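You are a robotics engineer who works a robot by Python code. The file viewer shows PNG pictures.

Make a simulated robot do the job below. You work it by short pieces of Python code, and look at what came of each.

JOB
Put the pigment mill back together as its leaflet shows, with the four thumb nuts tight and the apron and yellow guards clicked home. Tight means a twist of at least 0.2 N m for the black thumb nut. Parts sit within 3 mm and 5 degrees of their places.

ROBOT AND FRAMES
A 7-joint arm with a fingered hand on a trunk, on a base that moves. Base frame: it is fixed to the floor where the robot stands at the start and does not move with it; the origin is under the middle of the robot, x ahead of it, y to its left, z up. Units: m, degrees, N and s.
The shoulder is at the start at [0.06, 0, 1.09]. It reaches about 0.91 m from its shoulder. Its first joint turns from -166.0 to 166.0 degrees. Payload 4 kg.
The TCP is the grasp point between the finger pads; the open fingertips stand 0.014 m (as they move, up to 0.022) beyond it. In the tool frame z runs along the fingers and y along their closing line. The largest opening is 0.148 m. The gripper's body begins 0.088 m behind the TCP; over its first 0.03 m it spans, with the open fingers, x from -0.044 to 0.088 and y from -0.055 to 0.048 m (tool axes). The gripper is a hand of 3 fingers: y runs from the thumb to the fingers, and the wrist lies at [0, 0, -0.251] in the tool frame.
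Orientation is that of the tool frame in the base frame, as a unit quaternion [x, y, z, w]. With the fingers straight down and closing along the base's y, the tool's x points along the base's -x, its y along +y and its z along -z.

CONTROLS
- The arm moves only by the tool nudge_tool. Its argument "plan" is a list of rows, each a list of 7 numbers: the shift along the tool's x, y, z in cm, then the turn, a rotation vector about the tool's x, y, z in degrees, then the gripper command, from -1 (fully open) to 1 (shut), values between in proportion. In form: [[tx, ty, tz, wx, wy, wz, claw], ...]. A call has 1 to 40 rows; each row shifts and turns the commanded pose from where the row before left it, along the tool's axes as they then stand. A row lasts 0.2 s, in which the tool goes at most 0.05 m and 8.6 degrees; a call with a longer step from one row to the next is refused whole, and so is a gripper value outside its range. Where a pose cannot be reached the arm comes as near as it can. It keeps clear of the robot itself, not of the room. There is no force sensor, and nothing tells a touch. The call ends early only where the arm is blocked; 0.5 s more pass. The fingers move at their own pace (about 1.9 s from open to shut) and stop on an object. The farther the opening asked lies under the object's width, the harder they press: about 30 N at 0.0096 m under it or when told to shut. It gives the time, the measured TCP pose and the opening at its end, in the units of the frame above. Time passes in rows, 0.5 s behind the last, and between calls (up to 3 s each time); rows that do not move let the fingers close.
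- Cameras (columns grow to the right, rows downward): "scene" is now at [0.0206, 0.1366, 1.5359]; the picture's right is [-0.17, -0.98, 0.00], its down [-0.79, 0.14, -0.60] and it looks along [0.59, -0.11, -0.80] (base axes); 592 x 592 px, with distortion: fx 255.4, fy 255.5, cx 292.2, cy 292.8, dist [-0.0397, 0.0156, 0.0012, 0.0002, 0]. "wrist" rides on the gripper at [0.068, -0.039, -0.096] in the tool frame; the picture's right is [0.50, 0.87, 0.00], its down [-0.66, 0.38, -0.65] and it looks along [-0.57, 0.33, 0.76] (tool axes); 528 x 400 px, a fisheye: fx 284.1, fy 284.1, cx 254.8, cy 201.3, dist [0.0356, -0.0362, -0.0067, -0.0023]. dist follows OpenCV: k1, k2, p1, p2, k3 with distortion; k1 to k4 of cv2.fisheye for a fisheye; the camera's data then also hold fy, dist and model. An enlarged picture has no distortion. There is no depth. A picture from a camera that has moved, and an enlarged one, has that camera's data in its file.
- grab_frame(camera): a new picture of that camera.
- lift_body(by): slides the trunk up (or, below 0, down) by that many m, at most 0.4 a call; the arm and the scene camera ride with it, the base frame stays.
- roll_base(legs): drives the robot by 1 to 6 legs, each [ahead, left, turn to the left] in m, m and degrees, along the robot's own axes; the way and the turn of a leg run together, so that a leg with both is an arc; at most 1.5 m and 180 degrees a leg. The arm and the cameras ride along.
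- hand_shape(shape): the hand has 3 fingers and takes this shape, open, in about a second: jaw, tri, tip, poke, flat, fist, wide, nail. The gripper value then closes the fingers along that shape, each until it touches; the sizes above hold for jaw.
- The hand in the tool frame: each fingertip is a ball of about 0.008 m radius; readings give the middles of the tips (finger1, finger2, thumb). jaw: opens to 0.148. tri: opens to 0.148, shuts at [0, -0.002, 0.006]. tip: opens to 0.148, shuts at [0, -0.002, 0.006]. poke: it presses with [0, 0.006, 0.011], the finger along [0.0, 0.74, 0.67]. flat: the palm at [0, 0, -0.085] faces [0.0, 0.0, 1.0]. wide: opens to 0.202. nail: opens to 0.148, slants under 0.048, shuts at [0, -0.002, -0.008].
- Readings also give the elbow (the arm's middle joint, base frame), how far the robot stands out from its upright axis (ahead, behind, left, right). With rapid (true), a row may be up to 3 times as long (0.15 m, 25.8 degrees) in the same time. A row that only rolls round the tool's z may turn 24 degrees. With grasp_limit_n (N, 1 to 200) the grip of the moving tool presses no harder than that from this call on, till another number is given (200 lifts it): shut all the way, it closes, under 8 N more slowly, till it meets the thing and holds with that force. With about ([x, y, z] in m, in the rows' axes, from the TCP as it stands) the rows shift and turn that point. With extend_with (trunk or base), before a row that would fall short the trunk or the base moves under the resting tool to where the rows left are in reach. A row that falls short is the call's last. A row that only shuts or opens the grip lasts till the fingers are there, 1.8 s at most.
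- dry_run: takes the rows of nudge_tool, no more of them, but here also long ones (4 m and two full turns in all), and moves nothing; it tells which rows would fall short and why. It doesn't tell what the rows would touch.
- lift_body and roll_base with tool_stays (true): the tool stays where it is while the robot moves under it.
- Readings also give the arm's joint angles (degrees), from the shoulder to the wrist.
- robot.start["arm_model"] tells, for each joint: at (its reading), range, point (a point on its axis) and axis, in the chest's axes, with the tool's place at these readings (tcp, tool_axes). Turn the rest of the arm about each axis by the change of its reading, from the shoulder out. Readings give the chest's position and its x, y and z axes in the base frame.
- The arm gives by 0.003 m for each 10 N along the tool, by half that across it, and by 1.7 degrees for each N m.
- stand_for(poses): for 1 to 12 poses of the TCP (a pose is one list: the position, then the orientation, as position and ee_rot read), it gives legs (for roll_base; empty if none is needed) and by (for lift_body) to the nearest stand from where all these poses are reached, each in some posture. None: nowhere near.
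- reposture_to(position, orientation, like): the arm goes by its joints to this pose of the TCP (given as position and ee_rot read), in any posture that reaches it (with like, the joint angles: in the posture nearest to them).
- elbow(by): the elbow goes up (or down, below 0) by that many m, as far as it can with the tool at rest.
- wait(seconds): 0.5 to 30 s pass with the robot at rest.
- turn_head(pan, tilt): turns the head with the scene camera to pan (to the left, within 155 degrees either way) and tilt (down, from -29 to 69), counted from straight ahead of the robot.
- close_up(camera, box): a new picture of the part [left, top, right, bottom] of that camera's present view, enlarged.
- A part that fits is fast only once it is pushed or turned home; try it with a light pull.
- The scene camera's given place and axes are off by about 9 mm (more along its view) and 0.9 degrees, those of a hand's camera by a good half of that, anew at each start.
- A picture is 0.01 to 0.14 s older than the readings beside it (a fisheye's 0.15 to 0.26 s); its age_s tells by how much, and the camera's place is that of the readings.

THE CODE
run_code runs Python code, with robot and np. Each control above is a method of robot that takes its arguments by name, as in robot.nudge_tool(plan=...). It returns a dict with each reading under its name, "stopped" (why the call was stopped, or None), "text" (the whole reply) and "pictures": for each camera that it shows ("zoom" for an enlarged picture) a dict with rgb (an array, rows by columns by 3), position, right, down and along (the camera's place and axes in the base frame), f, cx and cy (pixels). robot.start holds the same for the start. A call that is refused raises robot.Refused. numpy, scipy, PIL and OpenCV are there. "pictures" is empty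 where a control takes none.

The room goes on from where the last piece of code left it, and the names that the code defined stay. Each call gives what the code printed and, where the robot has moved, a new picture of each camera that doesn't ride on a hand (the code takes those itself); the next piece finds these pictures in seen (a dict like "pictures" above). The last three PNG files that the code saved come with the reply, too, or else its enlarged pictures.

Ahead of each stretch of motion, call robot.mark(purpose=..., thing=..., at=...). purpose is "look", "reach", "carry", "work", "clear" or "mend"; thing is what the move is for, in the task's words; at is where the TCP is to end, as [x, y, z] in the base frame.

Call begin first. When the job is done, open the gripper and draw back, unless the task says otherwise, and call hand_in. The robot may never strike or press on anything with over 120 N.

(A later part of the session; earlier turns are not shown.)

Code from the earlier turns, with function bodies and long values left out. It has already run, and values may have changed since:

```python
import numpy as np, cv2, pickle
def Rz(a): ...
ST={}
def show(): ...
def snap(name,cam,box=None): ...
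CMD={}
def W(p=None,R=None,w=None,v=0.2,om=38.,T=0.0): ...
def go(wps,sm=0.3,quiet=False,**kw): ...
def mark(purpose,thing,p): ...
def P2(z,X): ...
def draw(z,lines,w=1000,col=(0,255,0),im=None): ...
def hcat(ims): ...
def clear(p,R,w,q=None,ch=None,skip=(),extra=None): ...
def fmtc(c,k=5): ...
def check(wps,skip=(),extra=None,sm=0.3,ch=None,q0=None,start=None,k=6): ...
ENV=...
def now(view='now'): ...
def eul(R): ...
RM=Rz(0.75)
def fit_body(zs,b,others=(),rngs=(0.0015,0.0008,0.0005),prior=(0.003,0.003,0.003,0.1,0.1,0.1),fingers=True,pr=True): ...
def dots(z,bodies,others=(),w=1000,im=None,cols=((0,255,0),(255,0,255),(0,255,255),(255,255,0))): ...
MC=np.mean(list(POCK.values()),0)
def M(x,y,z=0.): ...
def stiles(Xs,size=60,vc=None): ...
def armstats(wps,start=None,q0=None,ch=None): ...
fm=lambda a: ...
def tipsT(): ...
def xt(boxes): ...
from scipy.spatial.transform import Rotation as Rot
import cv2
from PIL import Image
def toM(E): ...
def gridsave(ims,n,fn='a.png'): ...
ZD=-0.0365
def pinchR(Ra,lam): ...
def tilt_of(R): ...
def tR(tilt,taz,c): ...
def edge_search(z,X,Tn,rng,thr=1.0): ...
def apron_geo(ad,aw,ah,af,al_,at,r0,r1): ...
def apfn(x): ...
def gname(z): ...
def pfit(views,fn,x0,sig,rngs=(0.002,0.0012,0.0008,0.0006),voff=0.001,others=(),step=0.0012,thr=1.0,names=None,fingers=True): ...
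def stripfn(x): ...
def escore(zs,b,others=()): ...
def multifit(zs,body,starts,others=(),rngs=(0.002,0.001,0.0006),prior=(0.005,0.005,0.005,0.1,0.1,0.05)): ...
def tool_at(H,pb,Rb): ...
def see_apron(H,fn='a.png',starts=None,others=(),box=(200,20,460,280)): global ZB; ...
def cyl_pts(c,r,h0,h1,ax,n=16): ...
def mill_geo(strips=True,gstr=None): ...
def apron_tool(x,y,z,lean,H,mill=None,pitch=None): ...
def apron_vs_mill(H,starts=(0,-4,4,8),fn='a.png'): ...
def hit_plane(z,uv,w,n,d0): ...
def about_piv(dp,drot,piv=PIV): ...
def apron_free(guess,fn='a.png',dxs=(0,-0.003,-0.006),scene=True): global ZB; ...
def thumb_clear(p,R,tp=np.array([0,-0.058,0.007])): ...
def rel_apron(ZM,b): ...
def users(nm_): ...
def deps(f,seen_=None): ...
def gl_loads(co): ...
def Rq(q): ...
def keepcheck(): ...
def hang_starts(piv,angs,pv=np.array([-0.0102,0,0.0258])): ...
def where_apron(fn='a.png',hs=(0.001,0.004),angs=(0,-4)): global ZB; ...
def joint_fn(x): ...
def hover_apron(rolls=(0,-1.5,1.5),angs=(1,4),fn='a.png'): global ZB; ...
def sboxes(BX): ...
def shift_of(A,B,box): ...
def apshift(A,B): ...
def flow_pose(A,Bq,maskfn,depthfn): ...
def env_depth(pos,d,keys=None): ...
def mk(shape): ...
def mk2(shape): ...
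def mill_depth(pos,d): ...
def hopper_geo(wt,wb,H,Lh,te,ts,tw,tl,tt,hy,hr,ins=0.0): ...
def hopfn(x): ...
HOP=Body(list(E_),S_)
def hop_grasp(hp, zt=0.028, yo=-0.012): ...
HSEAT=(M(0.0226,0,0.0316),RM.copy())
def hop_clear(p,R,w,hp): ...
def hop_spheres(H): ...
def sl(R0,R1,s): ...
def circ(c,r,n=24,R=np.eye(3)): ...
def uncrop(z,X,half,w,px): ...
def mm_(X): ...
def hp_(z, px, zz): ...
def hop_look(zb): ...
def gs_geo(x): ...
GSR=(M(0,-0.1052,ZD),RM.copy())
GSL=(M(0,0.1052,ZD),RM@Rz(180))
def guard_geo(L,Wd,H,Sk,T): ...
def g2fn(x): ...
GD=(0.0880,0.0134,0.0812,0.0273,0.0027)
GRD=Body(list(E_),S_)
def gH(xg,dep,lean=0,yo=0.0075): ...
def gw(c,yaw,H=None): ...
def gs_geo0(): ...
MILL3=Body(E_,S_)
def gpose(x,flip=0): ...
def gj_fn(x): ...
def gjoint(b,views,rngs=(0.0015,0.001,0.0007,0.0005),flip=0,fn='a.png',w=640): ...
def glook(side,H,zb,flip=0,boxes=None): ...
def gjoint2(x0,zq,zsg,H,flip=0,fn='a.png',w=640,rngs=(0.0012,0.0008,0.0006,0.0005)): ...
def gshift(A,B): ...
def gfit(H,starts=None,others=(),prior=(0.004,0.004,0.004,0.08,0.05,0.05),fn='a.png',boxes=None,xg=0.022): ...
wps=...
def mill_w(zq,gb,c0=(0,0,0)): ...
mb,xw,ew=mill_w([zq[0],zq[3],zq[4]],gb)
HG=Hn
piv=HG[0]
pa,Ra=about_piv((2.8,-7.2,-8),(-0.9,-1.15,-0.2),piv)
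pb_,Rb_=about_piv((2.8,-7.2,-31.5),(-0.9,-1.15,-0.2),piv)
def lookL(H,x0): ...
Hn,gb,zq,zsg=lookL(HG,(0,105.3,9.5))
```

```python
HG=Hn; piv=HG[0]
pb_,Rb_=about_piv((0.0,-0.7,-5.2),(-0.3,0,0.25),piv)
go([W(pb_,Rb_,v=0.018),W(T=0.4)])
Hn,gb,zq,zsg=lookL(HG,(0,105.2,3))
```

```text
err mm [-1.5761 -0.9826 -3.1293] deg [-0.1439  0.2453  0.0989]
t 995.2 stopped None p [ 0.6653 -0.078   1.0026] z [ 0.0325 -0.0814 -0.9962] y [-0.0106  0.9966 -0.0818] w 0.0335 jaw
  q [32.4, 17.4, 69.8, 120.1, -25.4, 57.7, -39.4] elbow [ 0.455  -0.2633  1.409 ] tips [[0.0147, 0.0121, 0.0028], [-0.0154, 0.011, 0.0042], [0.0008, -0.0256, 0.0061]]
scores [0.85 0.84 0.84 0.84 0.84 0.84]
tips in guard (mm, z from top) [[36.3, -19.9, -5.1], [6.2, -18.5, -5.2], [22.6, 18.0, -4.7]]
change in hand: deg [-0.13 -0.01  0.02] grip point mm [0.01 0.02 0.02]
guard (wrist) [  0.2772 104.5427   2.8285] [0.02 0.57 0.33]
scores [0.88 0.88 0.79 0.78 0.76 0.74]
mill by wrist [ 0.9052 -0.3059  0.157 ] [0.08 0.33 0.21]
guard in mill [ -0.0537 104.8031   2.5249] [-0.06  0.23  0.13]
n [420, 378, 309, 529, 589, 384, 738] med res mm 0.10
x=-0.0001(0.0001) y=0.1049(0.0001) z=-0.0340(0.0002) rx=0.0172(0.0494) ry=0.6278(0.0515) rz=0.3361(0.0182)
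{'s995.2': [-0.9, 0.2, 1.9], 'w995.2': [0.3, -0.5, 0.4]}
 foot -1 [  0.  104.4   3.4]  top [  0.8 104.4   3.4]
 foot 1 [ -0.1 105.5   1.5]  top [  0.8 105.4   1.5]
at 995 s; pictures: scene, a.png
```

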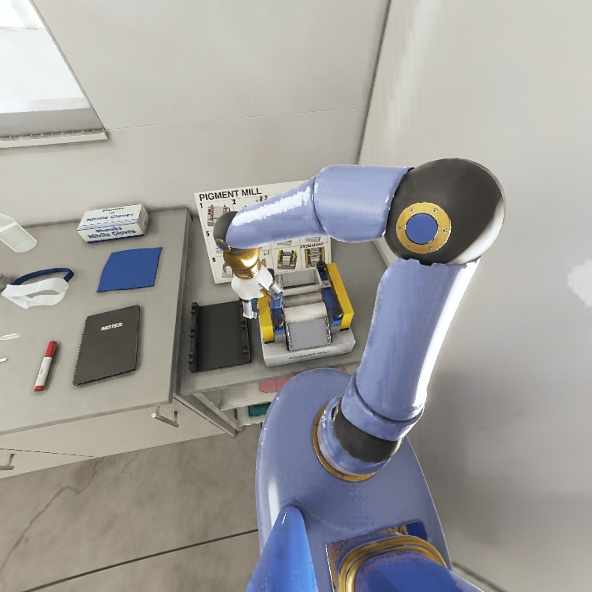

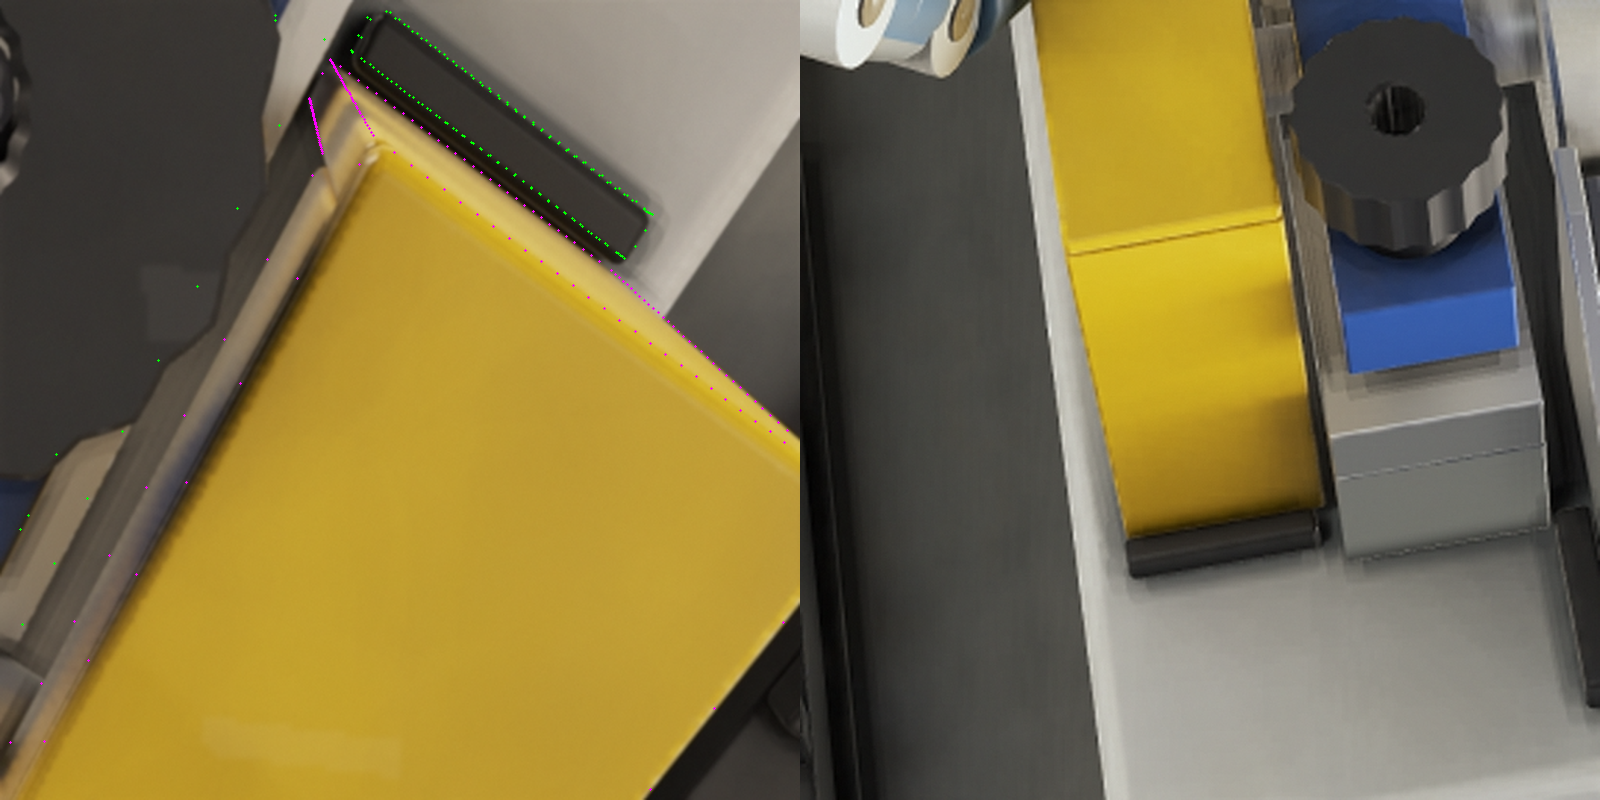

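```python
HG=Hn; piv=HG[0]
zf=snap('tmpfull','scene'); cF=P2(zf,M(-0.088,0.1,0.02))[0]
GBL=[[int(cF[0]-20),int(cF[1]-20),int(cF[0]+20),int(cF[1]+20)]]
L0=sboxes(GBL)
mark('work','yellow guard',CMD['p']-[0,0,0.003])
pb_,Rb_=about_piv((0.0,0.3,-6.0),(0,-0.15,-0.15),piv)
go([W(pb_,Rb_,v=0.012),W(T=0.4)])
L1=sboxes(GBL)
Hn,gb,zq,zsg=lookL(HG,(0,105.2,0))
gridsave([cv2.resize(z_[0]['rgb'],(800,800)) for z_ in (L0,L1)],2,'b.png')
```

```text
err mm [-2.6961 -1.783   0.1269] deg [-0.4161 -0.0431  0.1466]
t 996.5 stopped None p [ 0.664  -0.0785  0.9998] z [ 0.0399 -0.0861 -0.9955] y [-0.0083  0.9962 -0.0865] w 0.0335 jaw
  q [31.4, 17.6, 69.1, 120.6, -26.2, 57.0, -38.3] elbow [ 0.4571 -0.2629  1.4077] tips [[0.0148, 0.0121, 0.0042], [-0.0154, 0.011, 0.0042], [0.0008, -0.0256, 0.0061]]
scores [0.86 0.86 0.86 0.86 0.86 0.86]
tips in guard (mm, z from top) [[36.3, -20.0, -7.4], [6.1, -18.8, -6.0], [22.6, 17.8, -5.4]]
change in hand: deg [-0.27 -0.07  0.09] grip point mm [0.03 0.26 0.75]
guard (wrist) [  1.386  106.4138   0.8855] [0.06 0.07 0.34]
scores [0.9  0.89 0.82 0.82 0.81 0.8 ]
mill by wrist [ 1.6229  1.4444 -1.5224] [1.25 0.23 0.03]
guard in mill [ -0.0429 104.1996   0.1223] [-1.19 -0.16  0.31]
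n [386, 358, 287, 496, 540, 358, 685] med res mm 0.09
x=-0.0001(0.0001) y=0.1049(0.0001) z=-0.0388(0.0002) rx=0.1010(0.0518) ry=0.1403(0.0593) rz=0.2939(0.0191)
{'s996.5': [-2.8, 0.4, 5.6], 'w996.5': [1.4, 1.6, 3.2]}
 foot -1 [ -0.1 104.5  -2.1]  top [  0.1 104.3  -2.1]
 foot 1 [ -0.1 105.4  -2.5]  top [  0.1 105.2  -2.5]
at 997 s; pictures: scene, a.png, b.png
```

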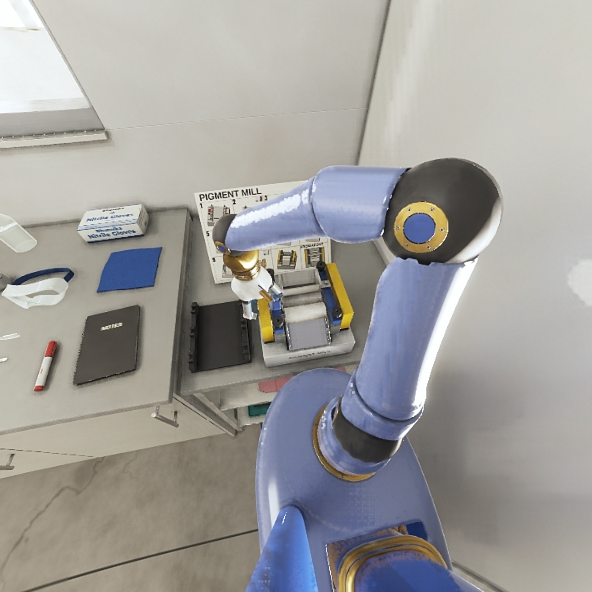

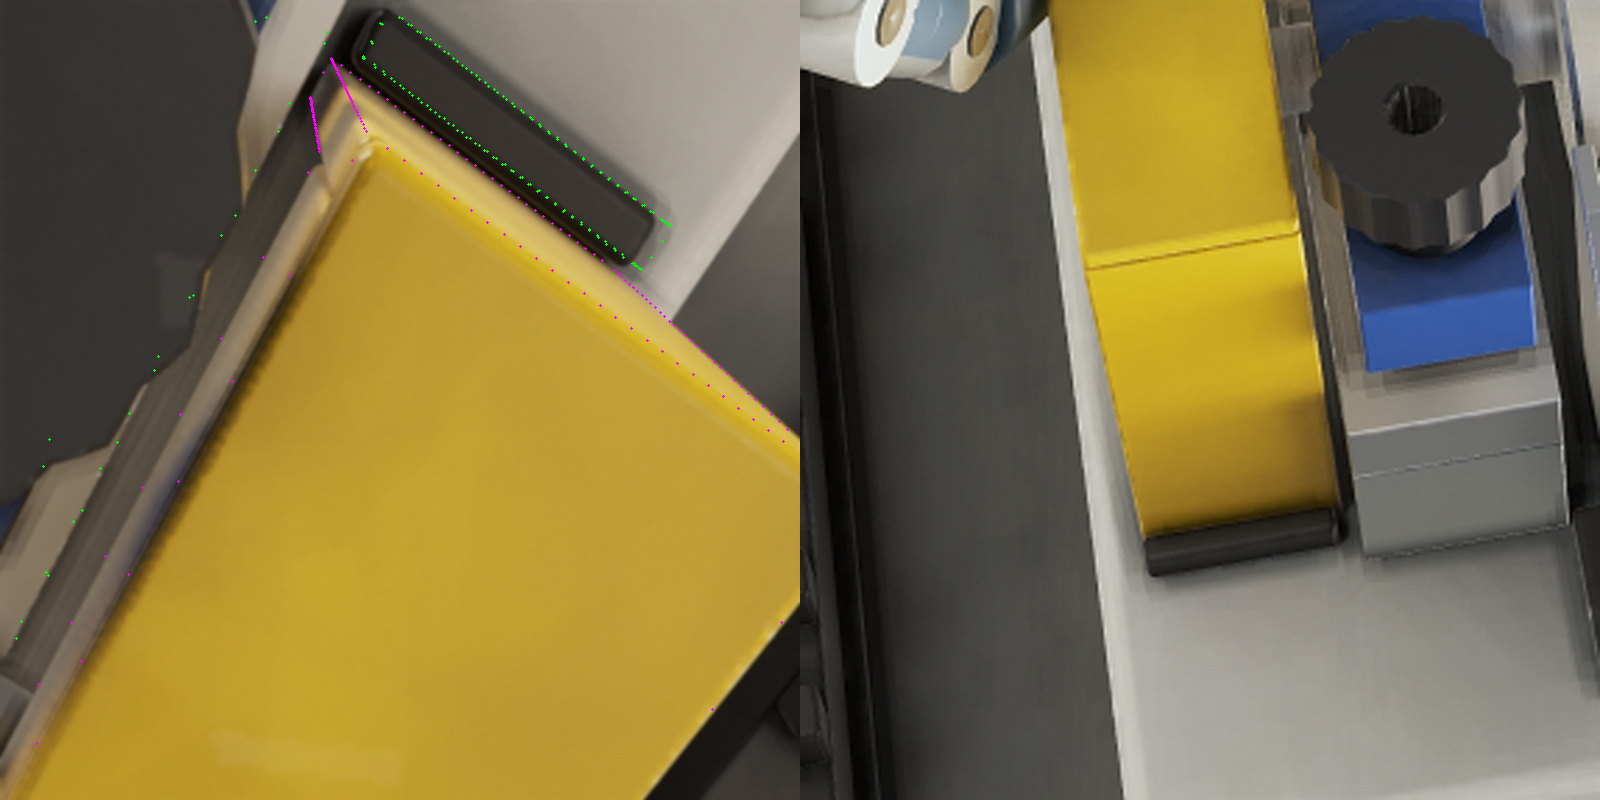

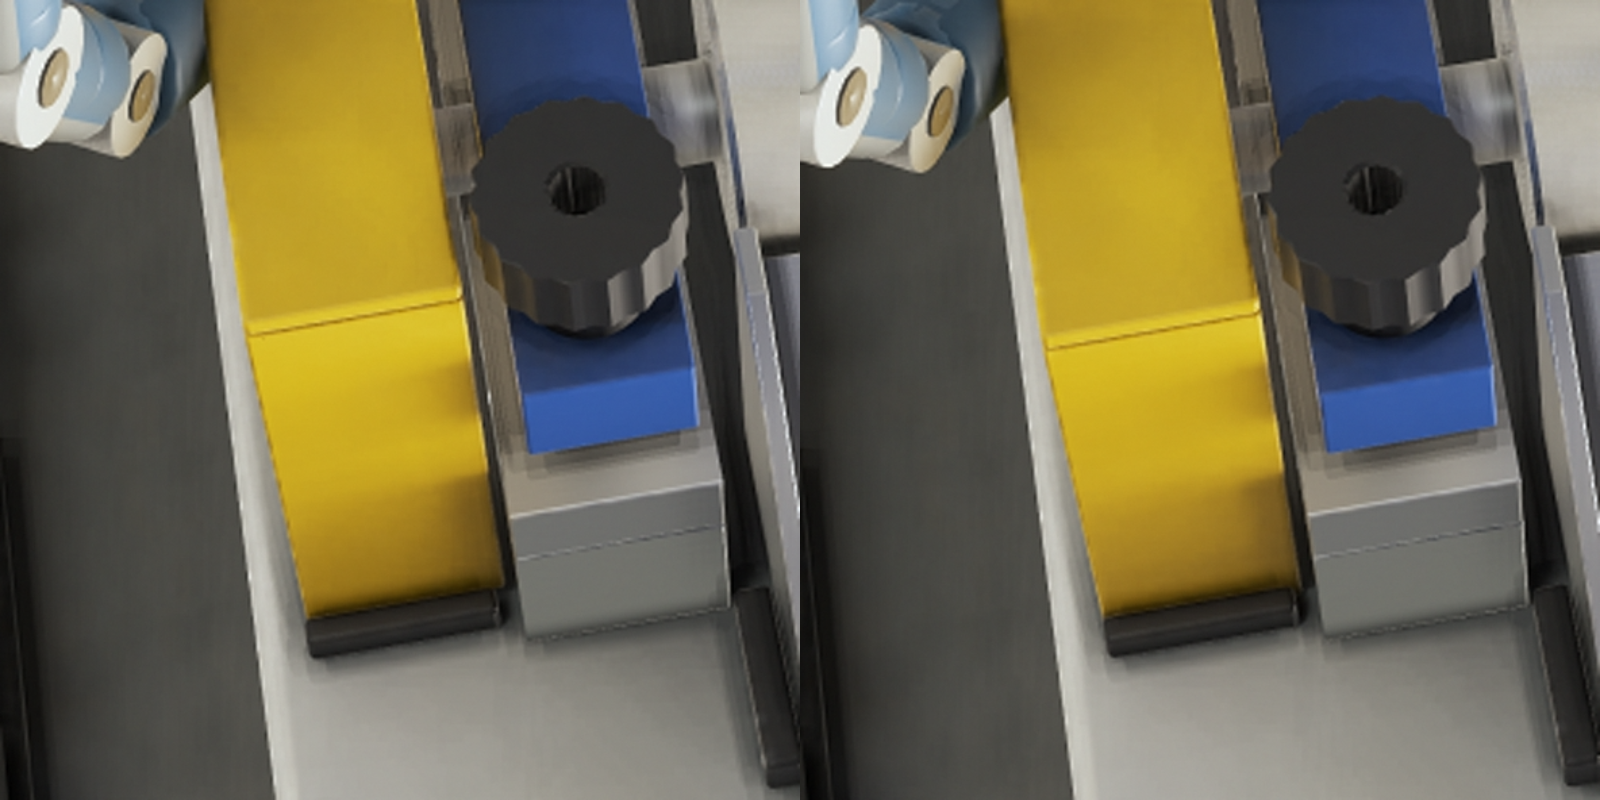

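```python
def lshift(A,B):
    f=shift_of(A[0],B[0],(170,220,390,320))-shift_of(A[0],B[0],(400,90,580,380))*[1,1,0]; print('front top px',f); return f
HG=Hn
pb_,Rb_=about_piv((0.0,0,3.2),(0,0,0),piv)
go([W(pb_,Rb_,v=0.015),W(T=0.2)],grasp_limit_n=3)
L2=sboxes(GBL); lshift(L1,L2)
Hn,gb,zq=gfit(HG,starts=[(0,0,dz,0,0) for dz in (0,-0.001)],prior=(0.002,0.002,0.002,0.03,0.03,0.03),fn=None,others=[MILL3.at(MC,RM)])
HG=Hn
pb_,Rb_=about_piv((0.0,0,2.0),(0,0,0),piv)
go([W(pb_,Rb_,v=0.01),W(T=0.2)])
L3=sboxes(GBL); lshift(L2,L3)
Hn,gb,zq=gfit(HG,starts=[(0,0,dz,0,0) for dz in (0,-0.001,-0.002)],prior=(0.002,0.002,0.002,0.03,0.03,0.03),fn=None,others=[MILL3.at(MC,RM)])
gridsave([cv2.resize(z_[0]['rgb'],(640,640)) for z_ in (L1,L2,L3)],3,'b.png')
```

```text
err mm [-1.1214 -0.0624 -0.5731] deg [-0.212  -0.2884  0.2744]
t 997.8 stopped None p [ 0.6656 -0.0767  1.0023] z [ 0.0444 -0.0825 -0.9956] y [-0.0101  0.9965 -0.083 ] w 0.0349 jaw
  q [31.9, 17.4, 69.4, 120.5, -25.9, 57.0, -38.8] elbow [ 0.4575 -0.2601  1.4056] tips [[0.0167, 0.011, 0.0037], [-0.015, 0.0119, 0.0043], [0.0001, -0.0271, 0.0061]]
front top px [-0.09  0.36  0.99]
scores [0.86 0.86]
tips in guard (mm, z from top) [[37.9, -19.1, -6.1], [6.2, -19.8, -5.4], [21.6, 19.2, -4.5]]
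change in hand: deg [ 0.14  0.01 -0.01] grip point mm [ 0.32  0.09 -0.73]
err mm [-1.8655  0.2931 -3.2731] deg [-0.212  -0.2884  0.2744]
t 998.7 stopped None p [ 0.6648 -0.0764  1.0016] z [ 0.0444 -0.0825 -0.9956] y [-0.0101  0.9965 -0.083 ] w 0.0347 jaw
  q [32.0, 17.2, 69.6, 120.6, -25.7, 57.0, -38.9] elbow [ 0.4573 -0.2621  1.4089] tips [[0.0167, 0.011, 0.0037], [-0.0175, 0.0118, 0.0044], [0.0001, -0.0271, 0.0061]]
front top px [-0.04  0.25  0.98]
scores [0.87 0.87 0.86]
tips in guard (mm, z from top) [[38.1, -19.2, -5.7], [3.9, -19.7, -4.9], [21.7, 19.1, -4.1]]
change in hand: deg [-0.01 -0.05  0.  ] grip point mm [-0.16  0.09 -0.43]
at 999 s; pictures: scene, b.png
```

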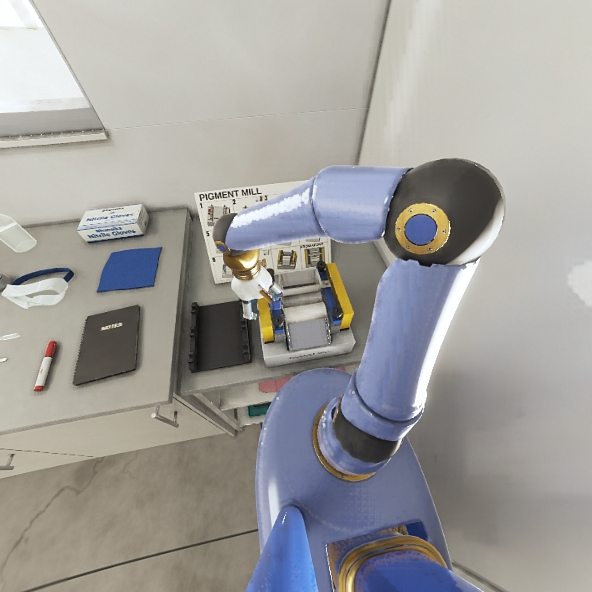

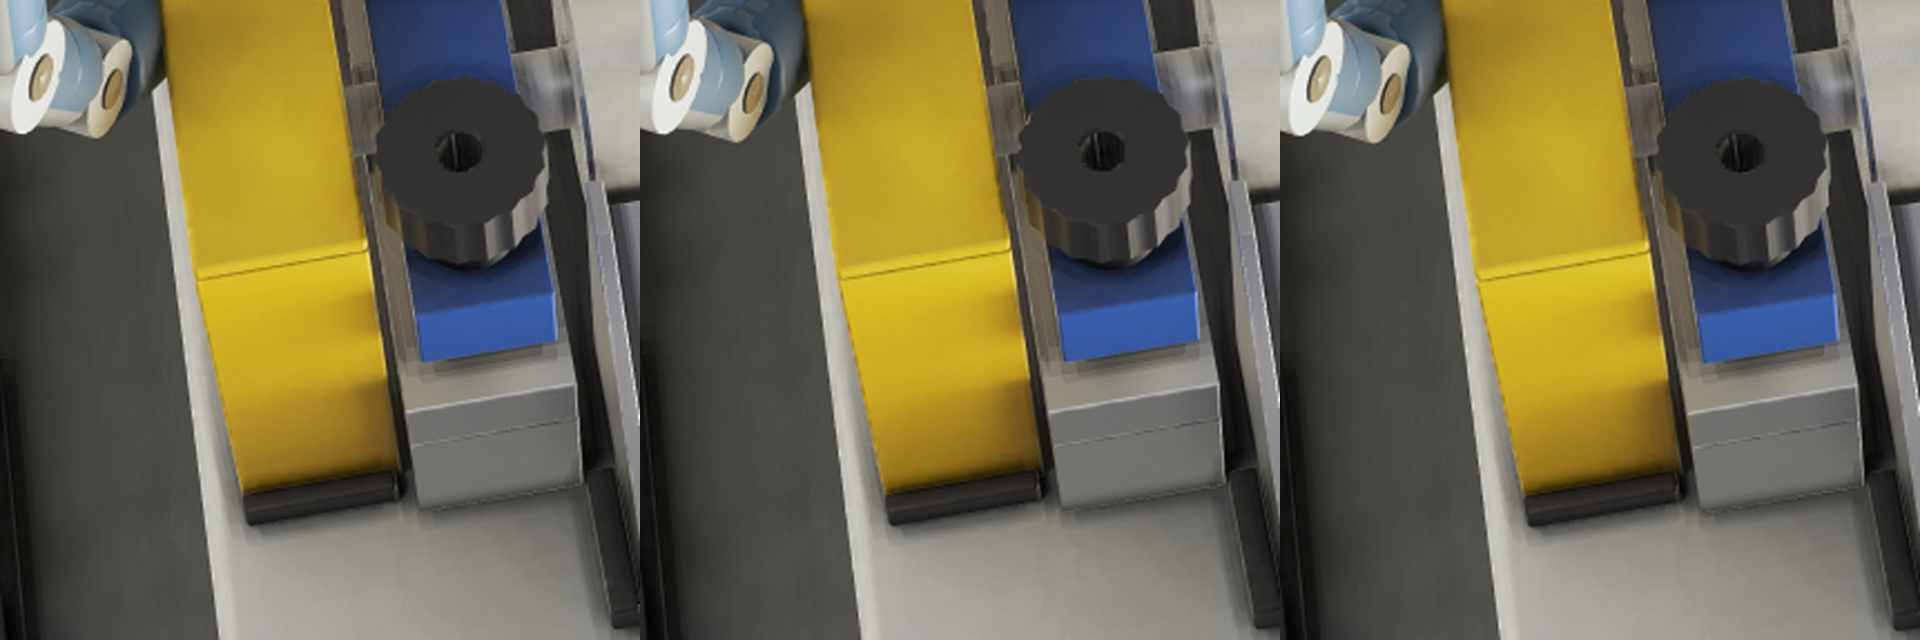

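```python
HG=Hn
pb_,Rb_=about_piv((0.0,0,2.0),(0,0,0),piv)
go([W(pb_,Rb_,v=0.01),W(T=0.2)])
L4=sboxes(GBL); lshift(L3,L4)
Hn,gb,zq=gfit(HG,starts=[(0,0,dz,0,0) for dz in (0,-0.001,-0.002)],prior=(0.002,0.002,0.002,0.03,0.03,0.03),fn=None,others=[MILL3.at(MC,RM)])
gridsave([cv2.resize(z_[0]['rgb'],(640,640)) for z_ in (L1,L3,L4)],3,'b.png')
```

```text
err mm [-2.2142  1.5886 -3.1731] deg [-0.098  -0.2995  0.2771]
t 999.6 stopped None p [ 0.6645 -0.0751  1.0037] z [ 0.0446 -0.0805 -0.9958] y [-0.0102  0.9967 -0.081 ] w 0.0347 jaw
  q [32.3, 16.9, 69.8, 120.4, -25.3, 57.2, -39.2] elbow [ 0.4546 -0.2617  1.4074] tips [[0.0184, 0.0114, 0.0036], [-0.0182, 0.0132, 0.0054], [0.0001, -0.0271, 0.0061]]
front top px [-0.05 -0.2   0.99]
scores [0.86 0.86 0.86]
tips in guard (mm, z from top) [[39.7, -19.6, -3.9], [3.0, -21.1, -4.2], [21.6, 19.1, -2.3]]
change in hand: deg [ 0.06  0.01 -0.01] grip point mm [ 0.09  0.02 -1.77]
at 1000 s; pictures: scene, b.png
```

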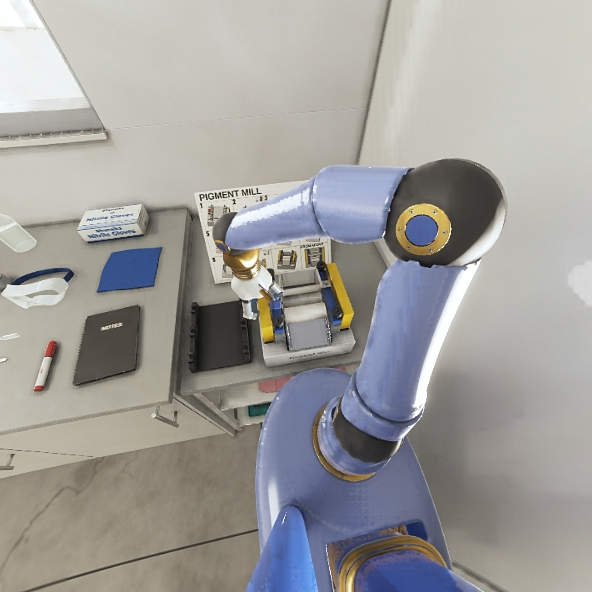

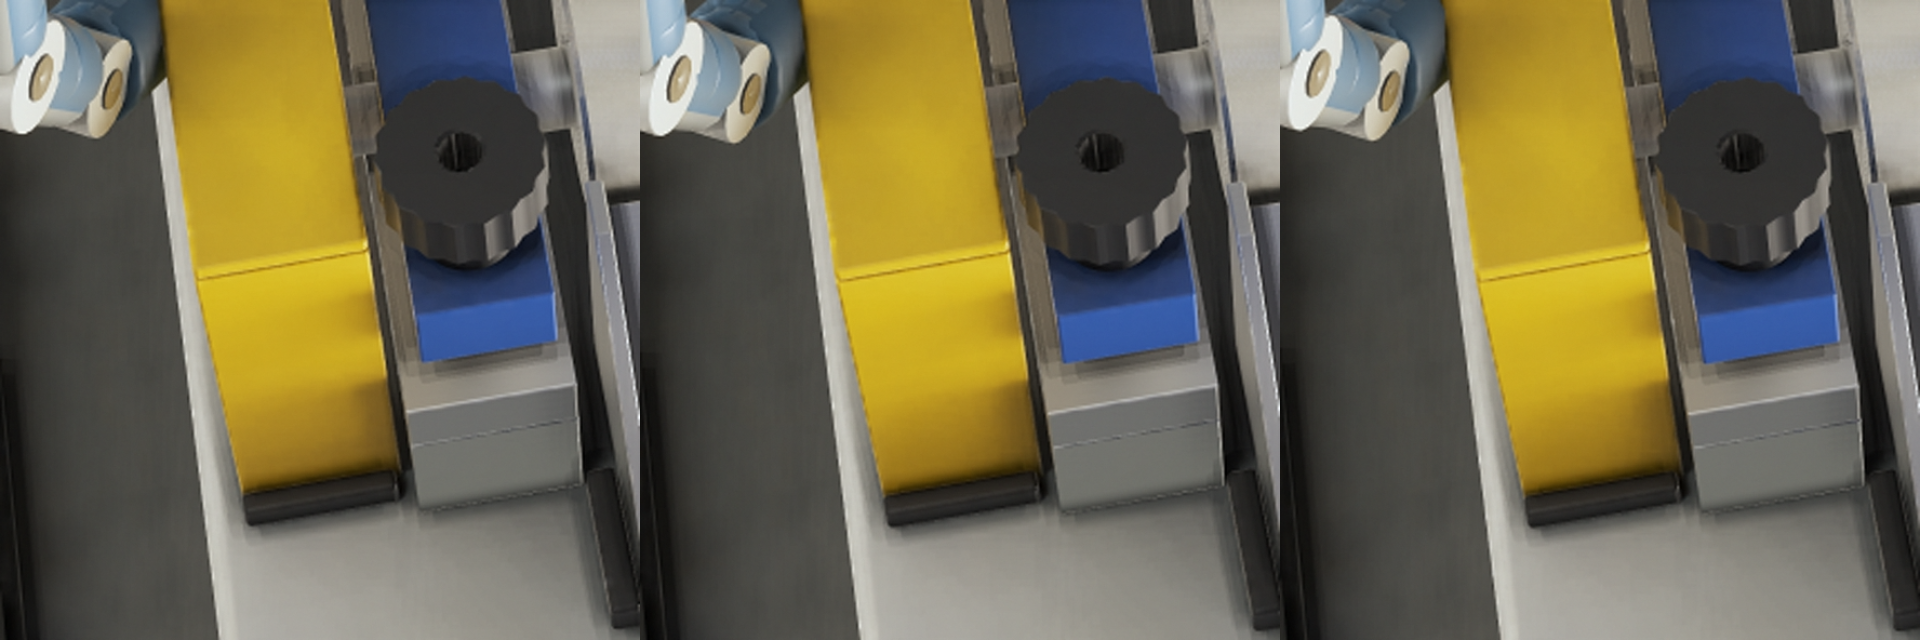

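```python
ENV['guard1']={'c':M(0,0.1052,ZD+0.0406),'h':np.array([0.088,0.0134,0.0406]),'R':RM.copy()}
# where the commanded pose stands relative to the guard, from the in-hand fit (tension 1.7 mm)
p_true,R_true=tool_at(Hn,*GSL); offz=p_true+np.array([0,0,0.0017])-CMD['p']; print(offz*1000)
Rp=tool_at(gH(0,0),*GSL)[1]
ptop=M(0.0,0.1052+0.002,0.0447+0.0155)
print(fmtc(clear(ptop,Rp,0.0)))
p0,R0=CMD['p'],CMD['R']
mark('work','yellow guard',ptop)
wps=[W(p0-[0,0,0.001],R0,0.048,T=0.4),W(p0+[0,0,0.017],R0,0.048,v=0.06),W(ptop-offz+[0,0,0.007],Rp,0.0,v=0.04,T=0.8),W(ptop-offz+[0,0,0.002],Rp,0.0,T=0.4)]
print(check(wps))
go(wps,grasp_limit_n=30)
L5=sboxes(GBL); lshift(L4,L5)
zq=xt([(200,0,400,200),(170,50,370,250),(130,180,280,330)]); p,R=now(zq[0]['name'])
gb=multifit(zq,GRD,[(GSL[0]+[dx,dy,dz],GSL[1]) for dx in (0,0.002) for dy in (-0.001,0.001) for dz in (-0.002,0,0.002)],others=[MILL3.at(MC,RM)],prior=(0.003,0.003,0.003,0.008,0.008,0.02))
X=(p+tipsT()@R.T-gb.p)@gb.R; X[:,2]-=GD[2]; print('tips',(X*1000).round(1).tolist(),mm_(gb.p),eul(RM.T@gb.R))
hcat([draw(z_,gb.lines(),w=640) for z_ in zq]).save('a.png')
```

```text
[-1.8955  0.6028 -2.203 ]
guard1 2(f1), hopper 6(th), hoptab 12(th), capL 16(th), pinL 16(th)
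11 rows; ik err 0.0 mm q end [ 37.  20.  71. 115. -22.  60. -46.] | guard1 -6(th@0), capL 7(th@2), hopper 8(th@11), hoptab 15(th@11), pinL 16(th@11), rol_mid2 18(f2@0)
[ 36.7564  20.3269  70.7057 114.8663 -22.2254  60.0903 -46.3122]
err mm [-2.2981 -1.6256 -2.5095] deg [-0.3531 -0.0819  0.038 ]
t 1002.9 stopped None p [ 0.686  -0.0845  1.0187] z [ 0.0014 -0.0062 -1.    ] y [-0.0137  0.9999 -0.0062] w 0.0002 jaw
  q [36.9, 19.5, 70.6, 115.7, -21.8, 59.6, -46.5] elbow [ 0.4606 -0.2796  1.4075] tips [[0.0077, 0.005, 0.0058], [-0.0084, 0.0046, 0.0056], [0.0006, -0.0086, 0.0061]]
front top px [0.14 0.26 0.99]
scores [0.88 0.88 0.88 0.76 0.76 0.57]
tips [[7.5, -6.1, 11.8], [-8.6, -5.6, 12.0], [0.5, 7.6, 11.4]] [ -0.5054 105.5835 -36.0643] [   0.43   -0.1  -179.63]
at 1003 s; pictures: scene, a.png
```

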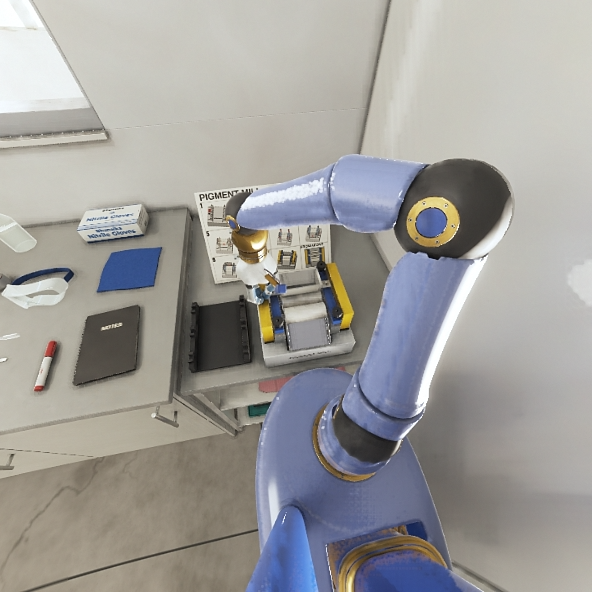

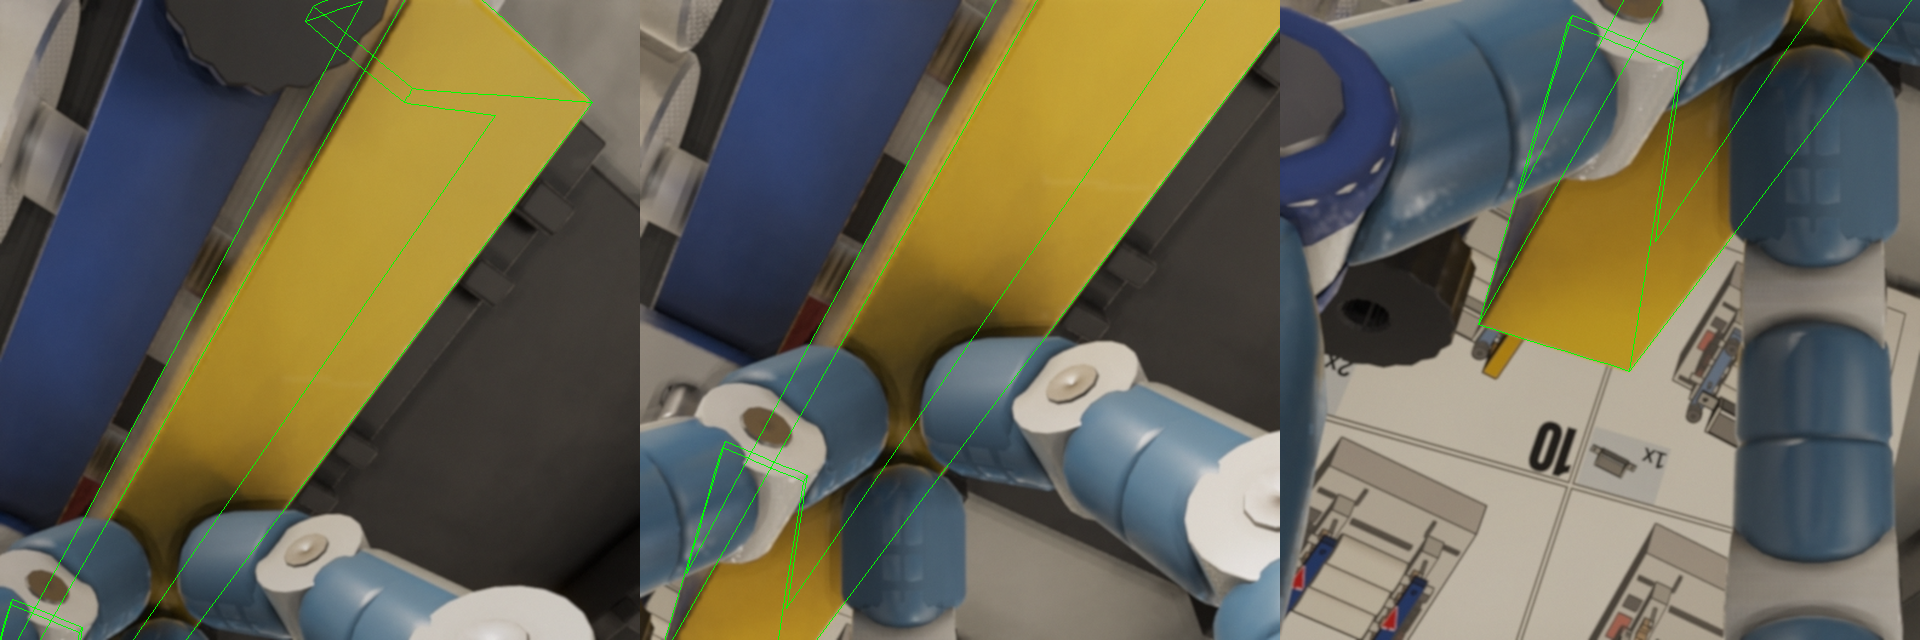

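```python
go([W(CMD['p']+RM@np.array([0,0.0005,-0.0135]),v=0.022),W(T=0.3)])
L6=sboxes(GBL); lshift(L5,L6); print(ST['fingertips'])
gridsave([cv2.resize(z_[0]['rgb'],(800,800)) for z_ in (L5,L6)],2,'b.png')
```

```text
err mm [-2.5839 -1.5558  8.8905] deg [-0.3853 -0.4243 -0.076 ]
t 1004.5 stopped None p [ 0.6857 -0.0839  1.0166] z [ 0.0074 -0.0067 -0.9999] y [-0.0117  0.9999 -0.0068] w 0.0002 jaw
  q [35.9, 20.0, 69.8, 115.7, -22.6, 59.1, -45.9] elbow [ 0.4669 -0.2771  1.4046] tips [[0.0056, 0.004, 0.0048], [-0.0055, 0.0038, 0.005], [0.0004, -0.005, 0.0047]]
front top px [ 0.76 -0.03  0.97]
[[0.0056, 0.004, 0.0048], [-0.0055, 0.0038, 0.005], [0.0004, -0.005, 0.0047]]
at 1005 s; pictures: scene, b.png
```

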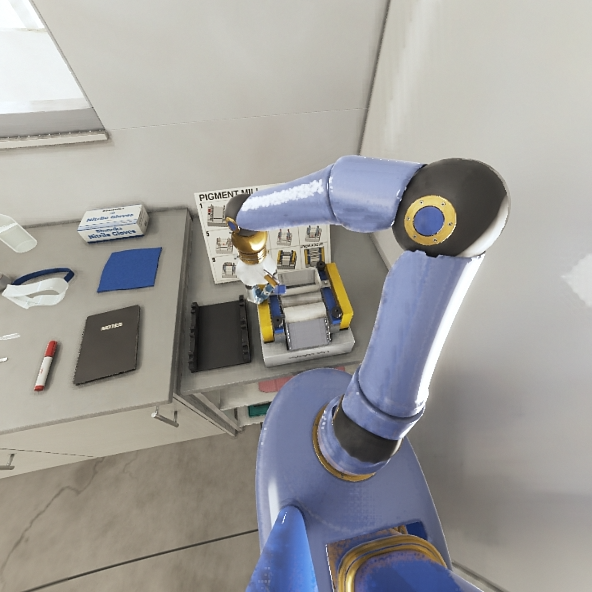

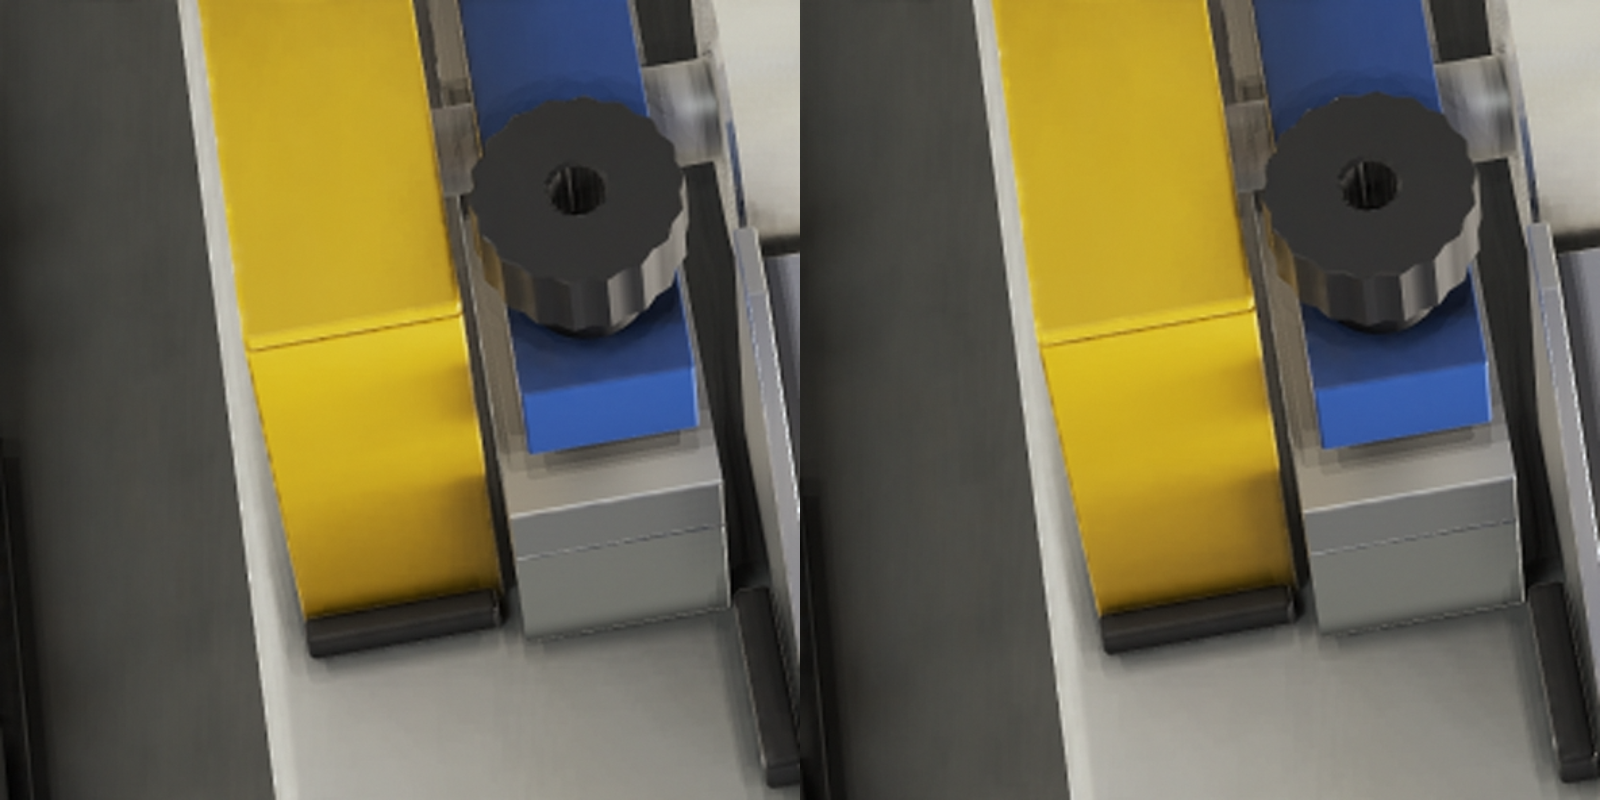

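```python
p0,R0=CMD['p'],CMD['R']
pend=np.array([0.675,-0.055,1.15])
wps=[W(p0+[0,0,0.03],R0,0.0,v=0.08),W(p0+[-0.004,0.012,0.085],R0,0.06,v=0.12),W(pend,R0,0.148,v=0.08,T=0.9),W(T=0.4)]
c_=check(wps); print(fm(armstats(wps)))
mark('clear','yellow guard',pend)
go(wps,grasp_limit_n=200)
zw=snap('final_w','wrist'); zf=snap('final_s','scene',[245,255,365,375])
hcat([draw(zf,[],w=1000),draw(zw,[],w=990)]).save('a.png')
```

```text
13 rows; ik err 0.0 mm q end [ 43.  11.  80.  98. -11.  80. -52.] | guard1 -8(f1@0), hopper 2(th@0), hoptab 4(th@0), capL 6(th@0), rol_rear2 10(f2@0), pinL 11(th@0)
{'n': 13.0, 'err': 0.0, 'elv': -0.282, 'elz': 1.401, 'q2': 10.708, 'q4': 116.084, 'rate': 3.22, 'travel': 89.744, 'qend': array([ 43.,  11.,  80.,  98., -11.,  80., -52.]), 'el': array([ 0.42, -0.25,  1.42])}
err mm [-1.6174  0.1479 -1.5   ] deg [-0.3531 -0.0819  0.038 ]
t 1007.6 stopped None p [ 0.6734 -0.0549  1.1485] z [ 0.0014 -0.0062 -1.    ] y [-0.0137  0.9999 -0.0062] w 0.1163 jaw
  q [44.9, 10.0, 81.4, 99.1, -10.4, 79.7, -52.3] elbow [ 0.4146 -0.2511  1.4253] tips [[0.0602, 0.0355, 0.0058], [-0.0595, 0.0346, 0.0063], [0.0001, -0.0698, 0.0056]]
at 1008 s; pictures: scene, a.png
```

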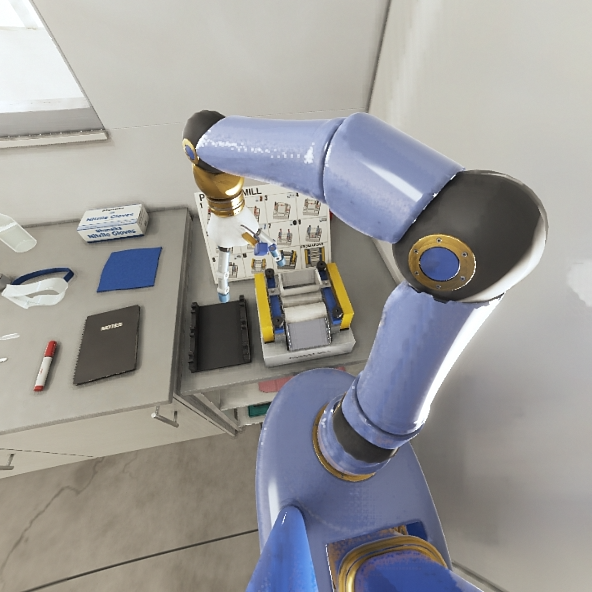

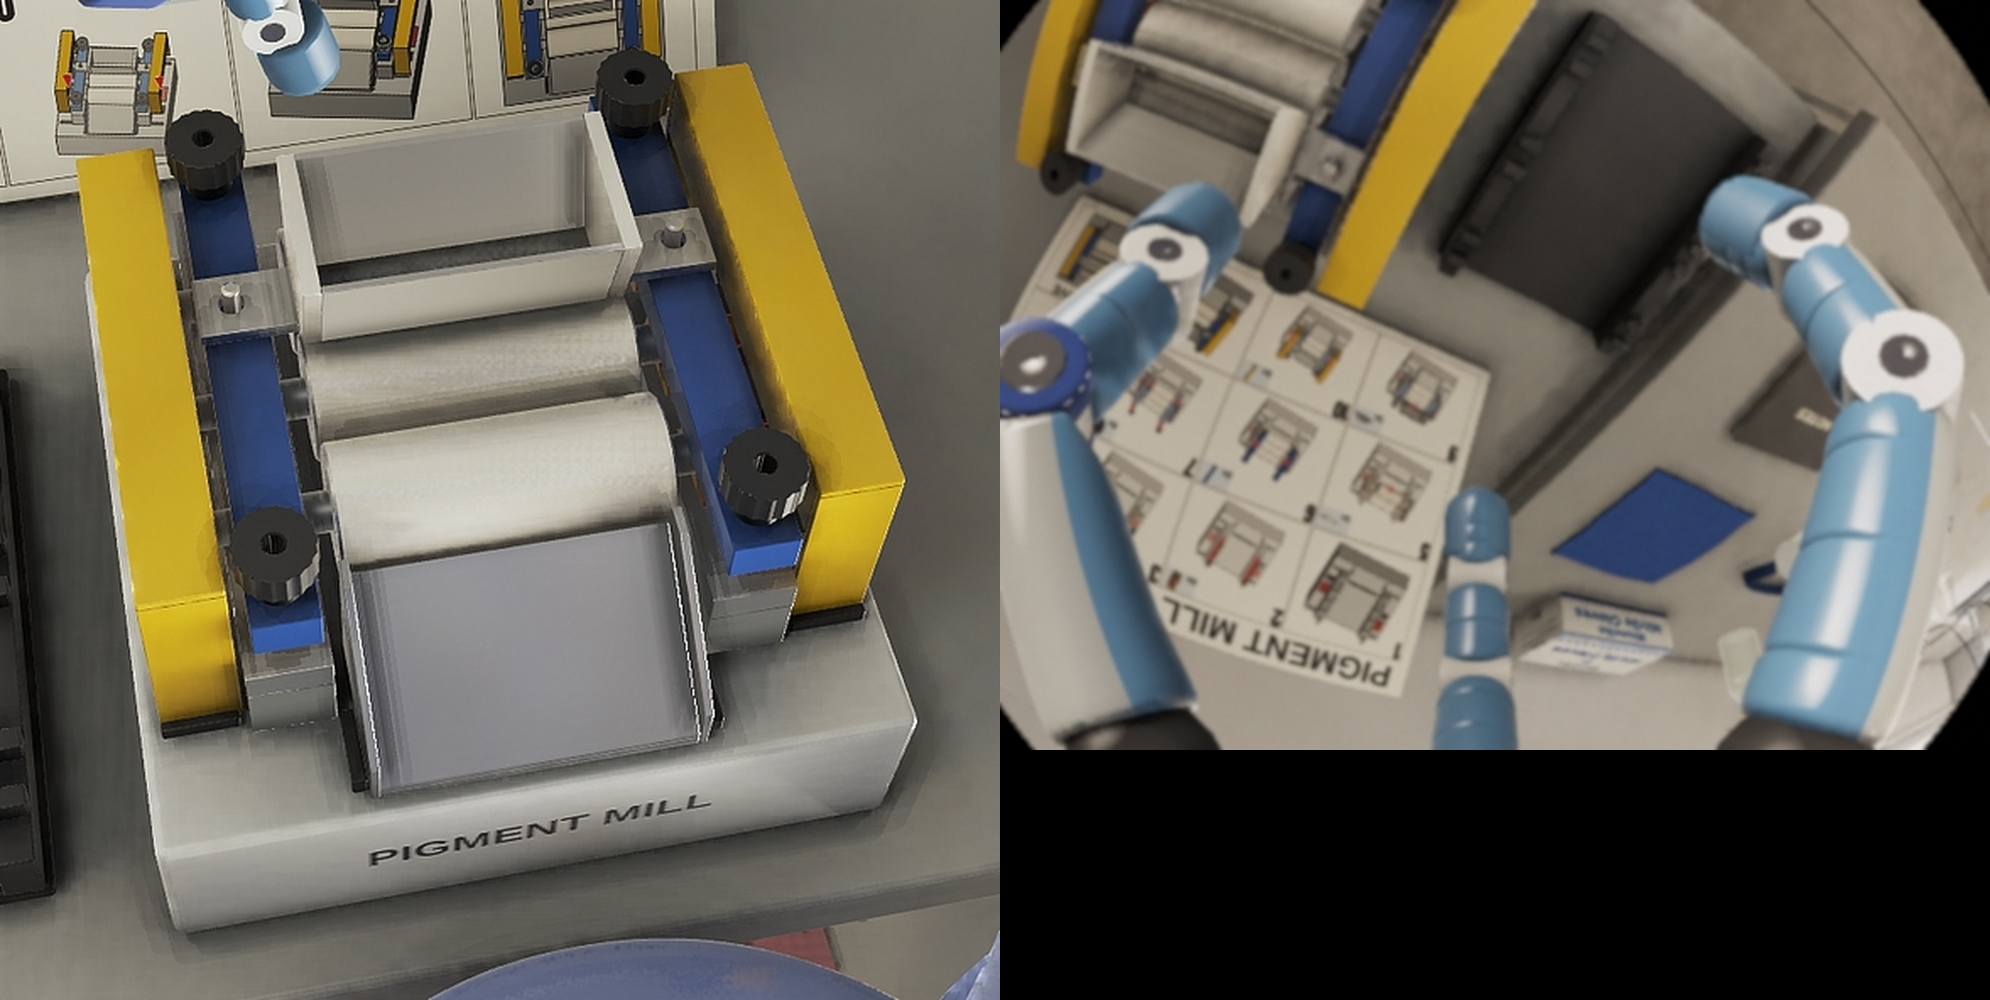

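```python
zz=stiles([M(-0.08,0.085,0.0),M(-0.08,-0.085,0.0),M(0.05,0.075,0.04),M(0.05,-0.075,0.04),M(-0.1,0,-0.01),M(0.02,0,0.05)],size=48)
gL=GRD.at(*GSL); gR=GRD.at(*GSR); hS=HOP.at(*HSEAT)
mb=fit_body(zz,MILL3.at(MC,RM),others=[gL,gR,hS],prior=(0.003,0.003,0.001,0.003,0.003,0.01))
def rel(b,nom):
    pn=mb.p+mb.R@RM.T@(nom[0]-MC); Rn=mb.R@RM.T@nom[1]
    return (mb.R.T@(b.p-pn)*1000).round(1),np.degrees(Rot.from_matrix(b.R@Rn.T).as_rotvec()).round(2)
out=[]
for nm,body,nom in (('guard L',GRD,GSL),('guard R',GRD,GSR),('hopper',HOP,HSEAT)):
    b=fit_body(zz,body.at(nom[0]+mb.p-MC,nom[1]),others=[o for o in (mb,) if nm!='hopper'],prior=(0.002,0.002,0.002,0.02,0.02,0.02),pr=False); out.append(b); print(nm,rel(b,nom))
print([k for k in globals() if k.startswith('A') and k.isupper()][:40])
gridsave([np.array(dots(z_,out+[mb],w=640)) for z_ in zz],3,'a.png')
show()
```

```text
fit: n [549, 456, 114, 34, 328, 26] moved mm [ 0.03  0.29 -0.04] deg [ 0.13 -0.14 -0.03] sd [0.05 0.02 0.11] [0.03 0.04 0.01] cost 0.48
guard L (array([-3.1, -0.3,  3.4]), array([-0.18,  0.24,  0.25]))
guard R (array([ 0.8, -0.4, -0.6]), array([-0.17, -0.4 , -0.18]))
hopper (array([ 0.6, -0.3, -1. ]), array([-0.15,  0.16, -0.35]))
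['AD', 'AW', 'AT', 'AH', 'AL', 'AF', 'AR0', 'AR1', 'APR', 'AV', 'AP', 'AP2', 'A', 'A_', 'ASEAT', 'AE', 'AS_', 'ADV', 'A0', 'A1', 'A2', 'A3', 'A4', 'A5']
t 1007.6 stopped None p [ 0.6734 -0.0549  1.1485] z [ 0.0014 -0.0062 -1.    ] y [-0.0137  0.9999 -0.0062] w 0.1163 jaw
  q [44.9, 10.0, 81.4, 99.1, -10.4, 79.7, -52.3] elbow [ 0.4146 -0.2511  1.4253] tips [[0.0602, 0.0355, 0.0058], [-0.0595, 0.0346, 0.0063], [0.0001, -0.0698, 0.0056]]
at 1008 s; pictures: a.png
```

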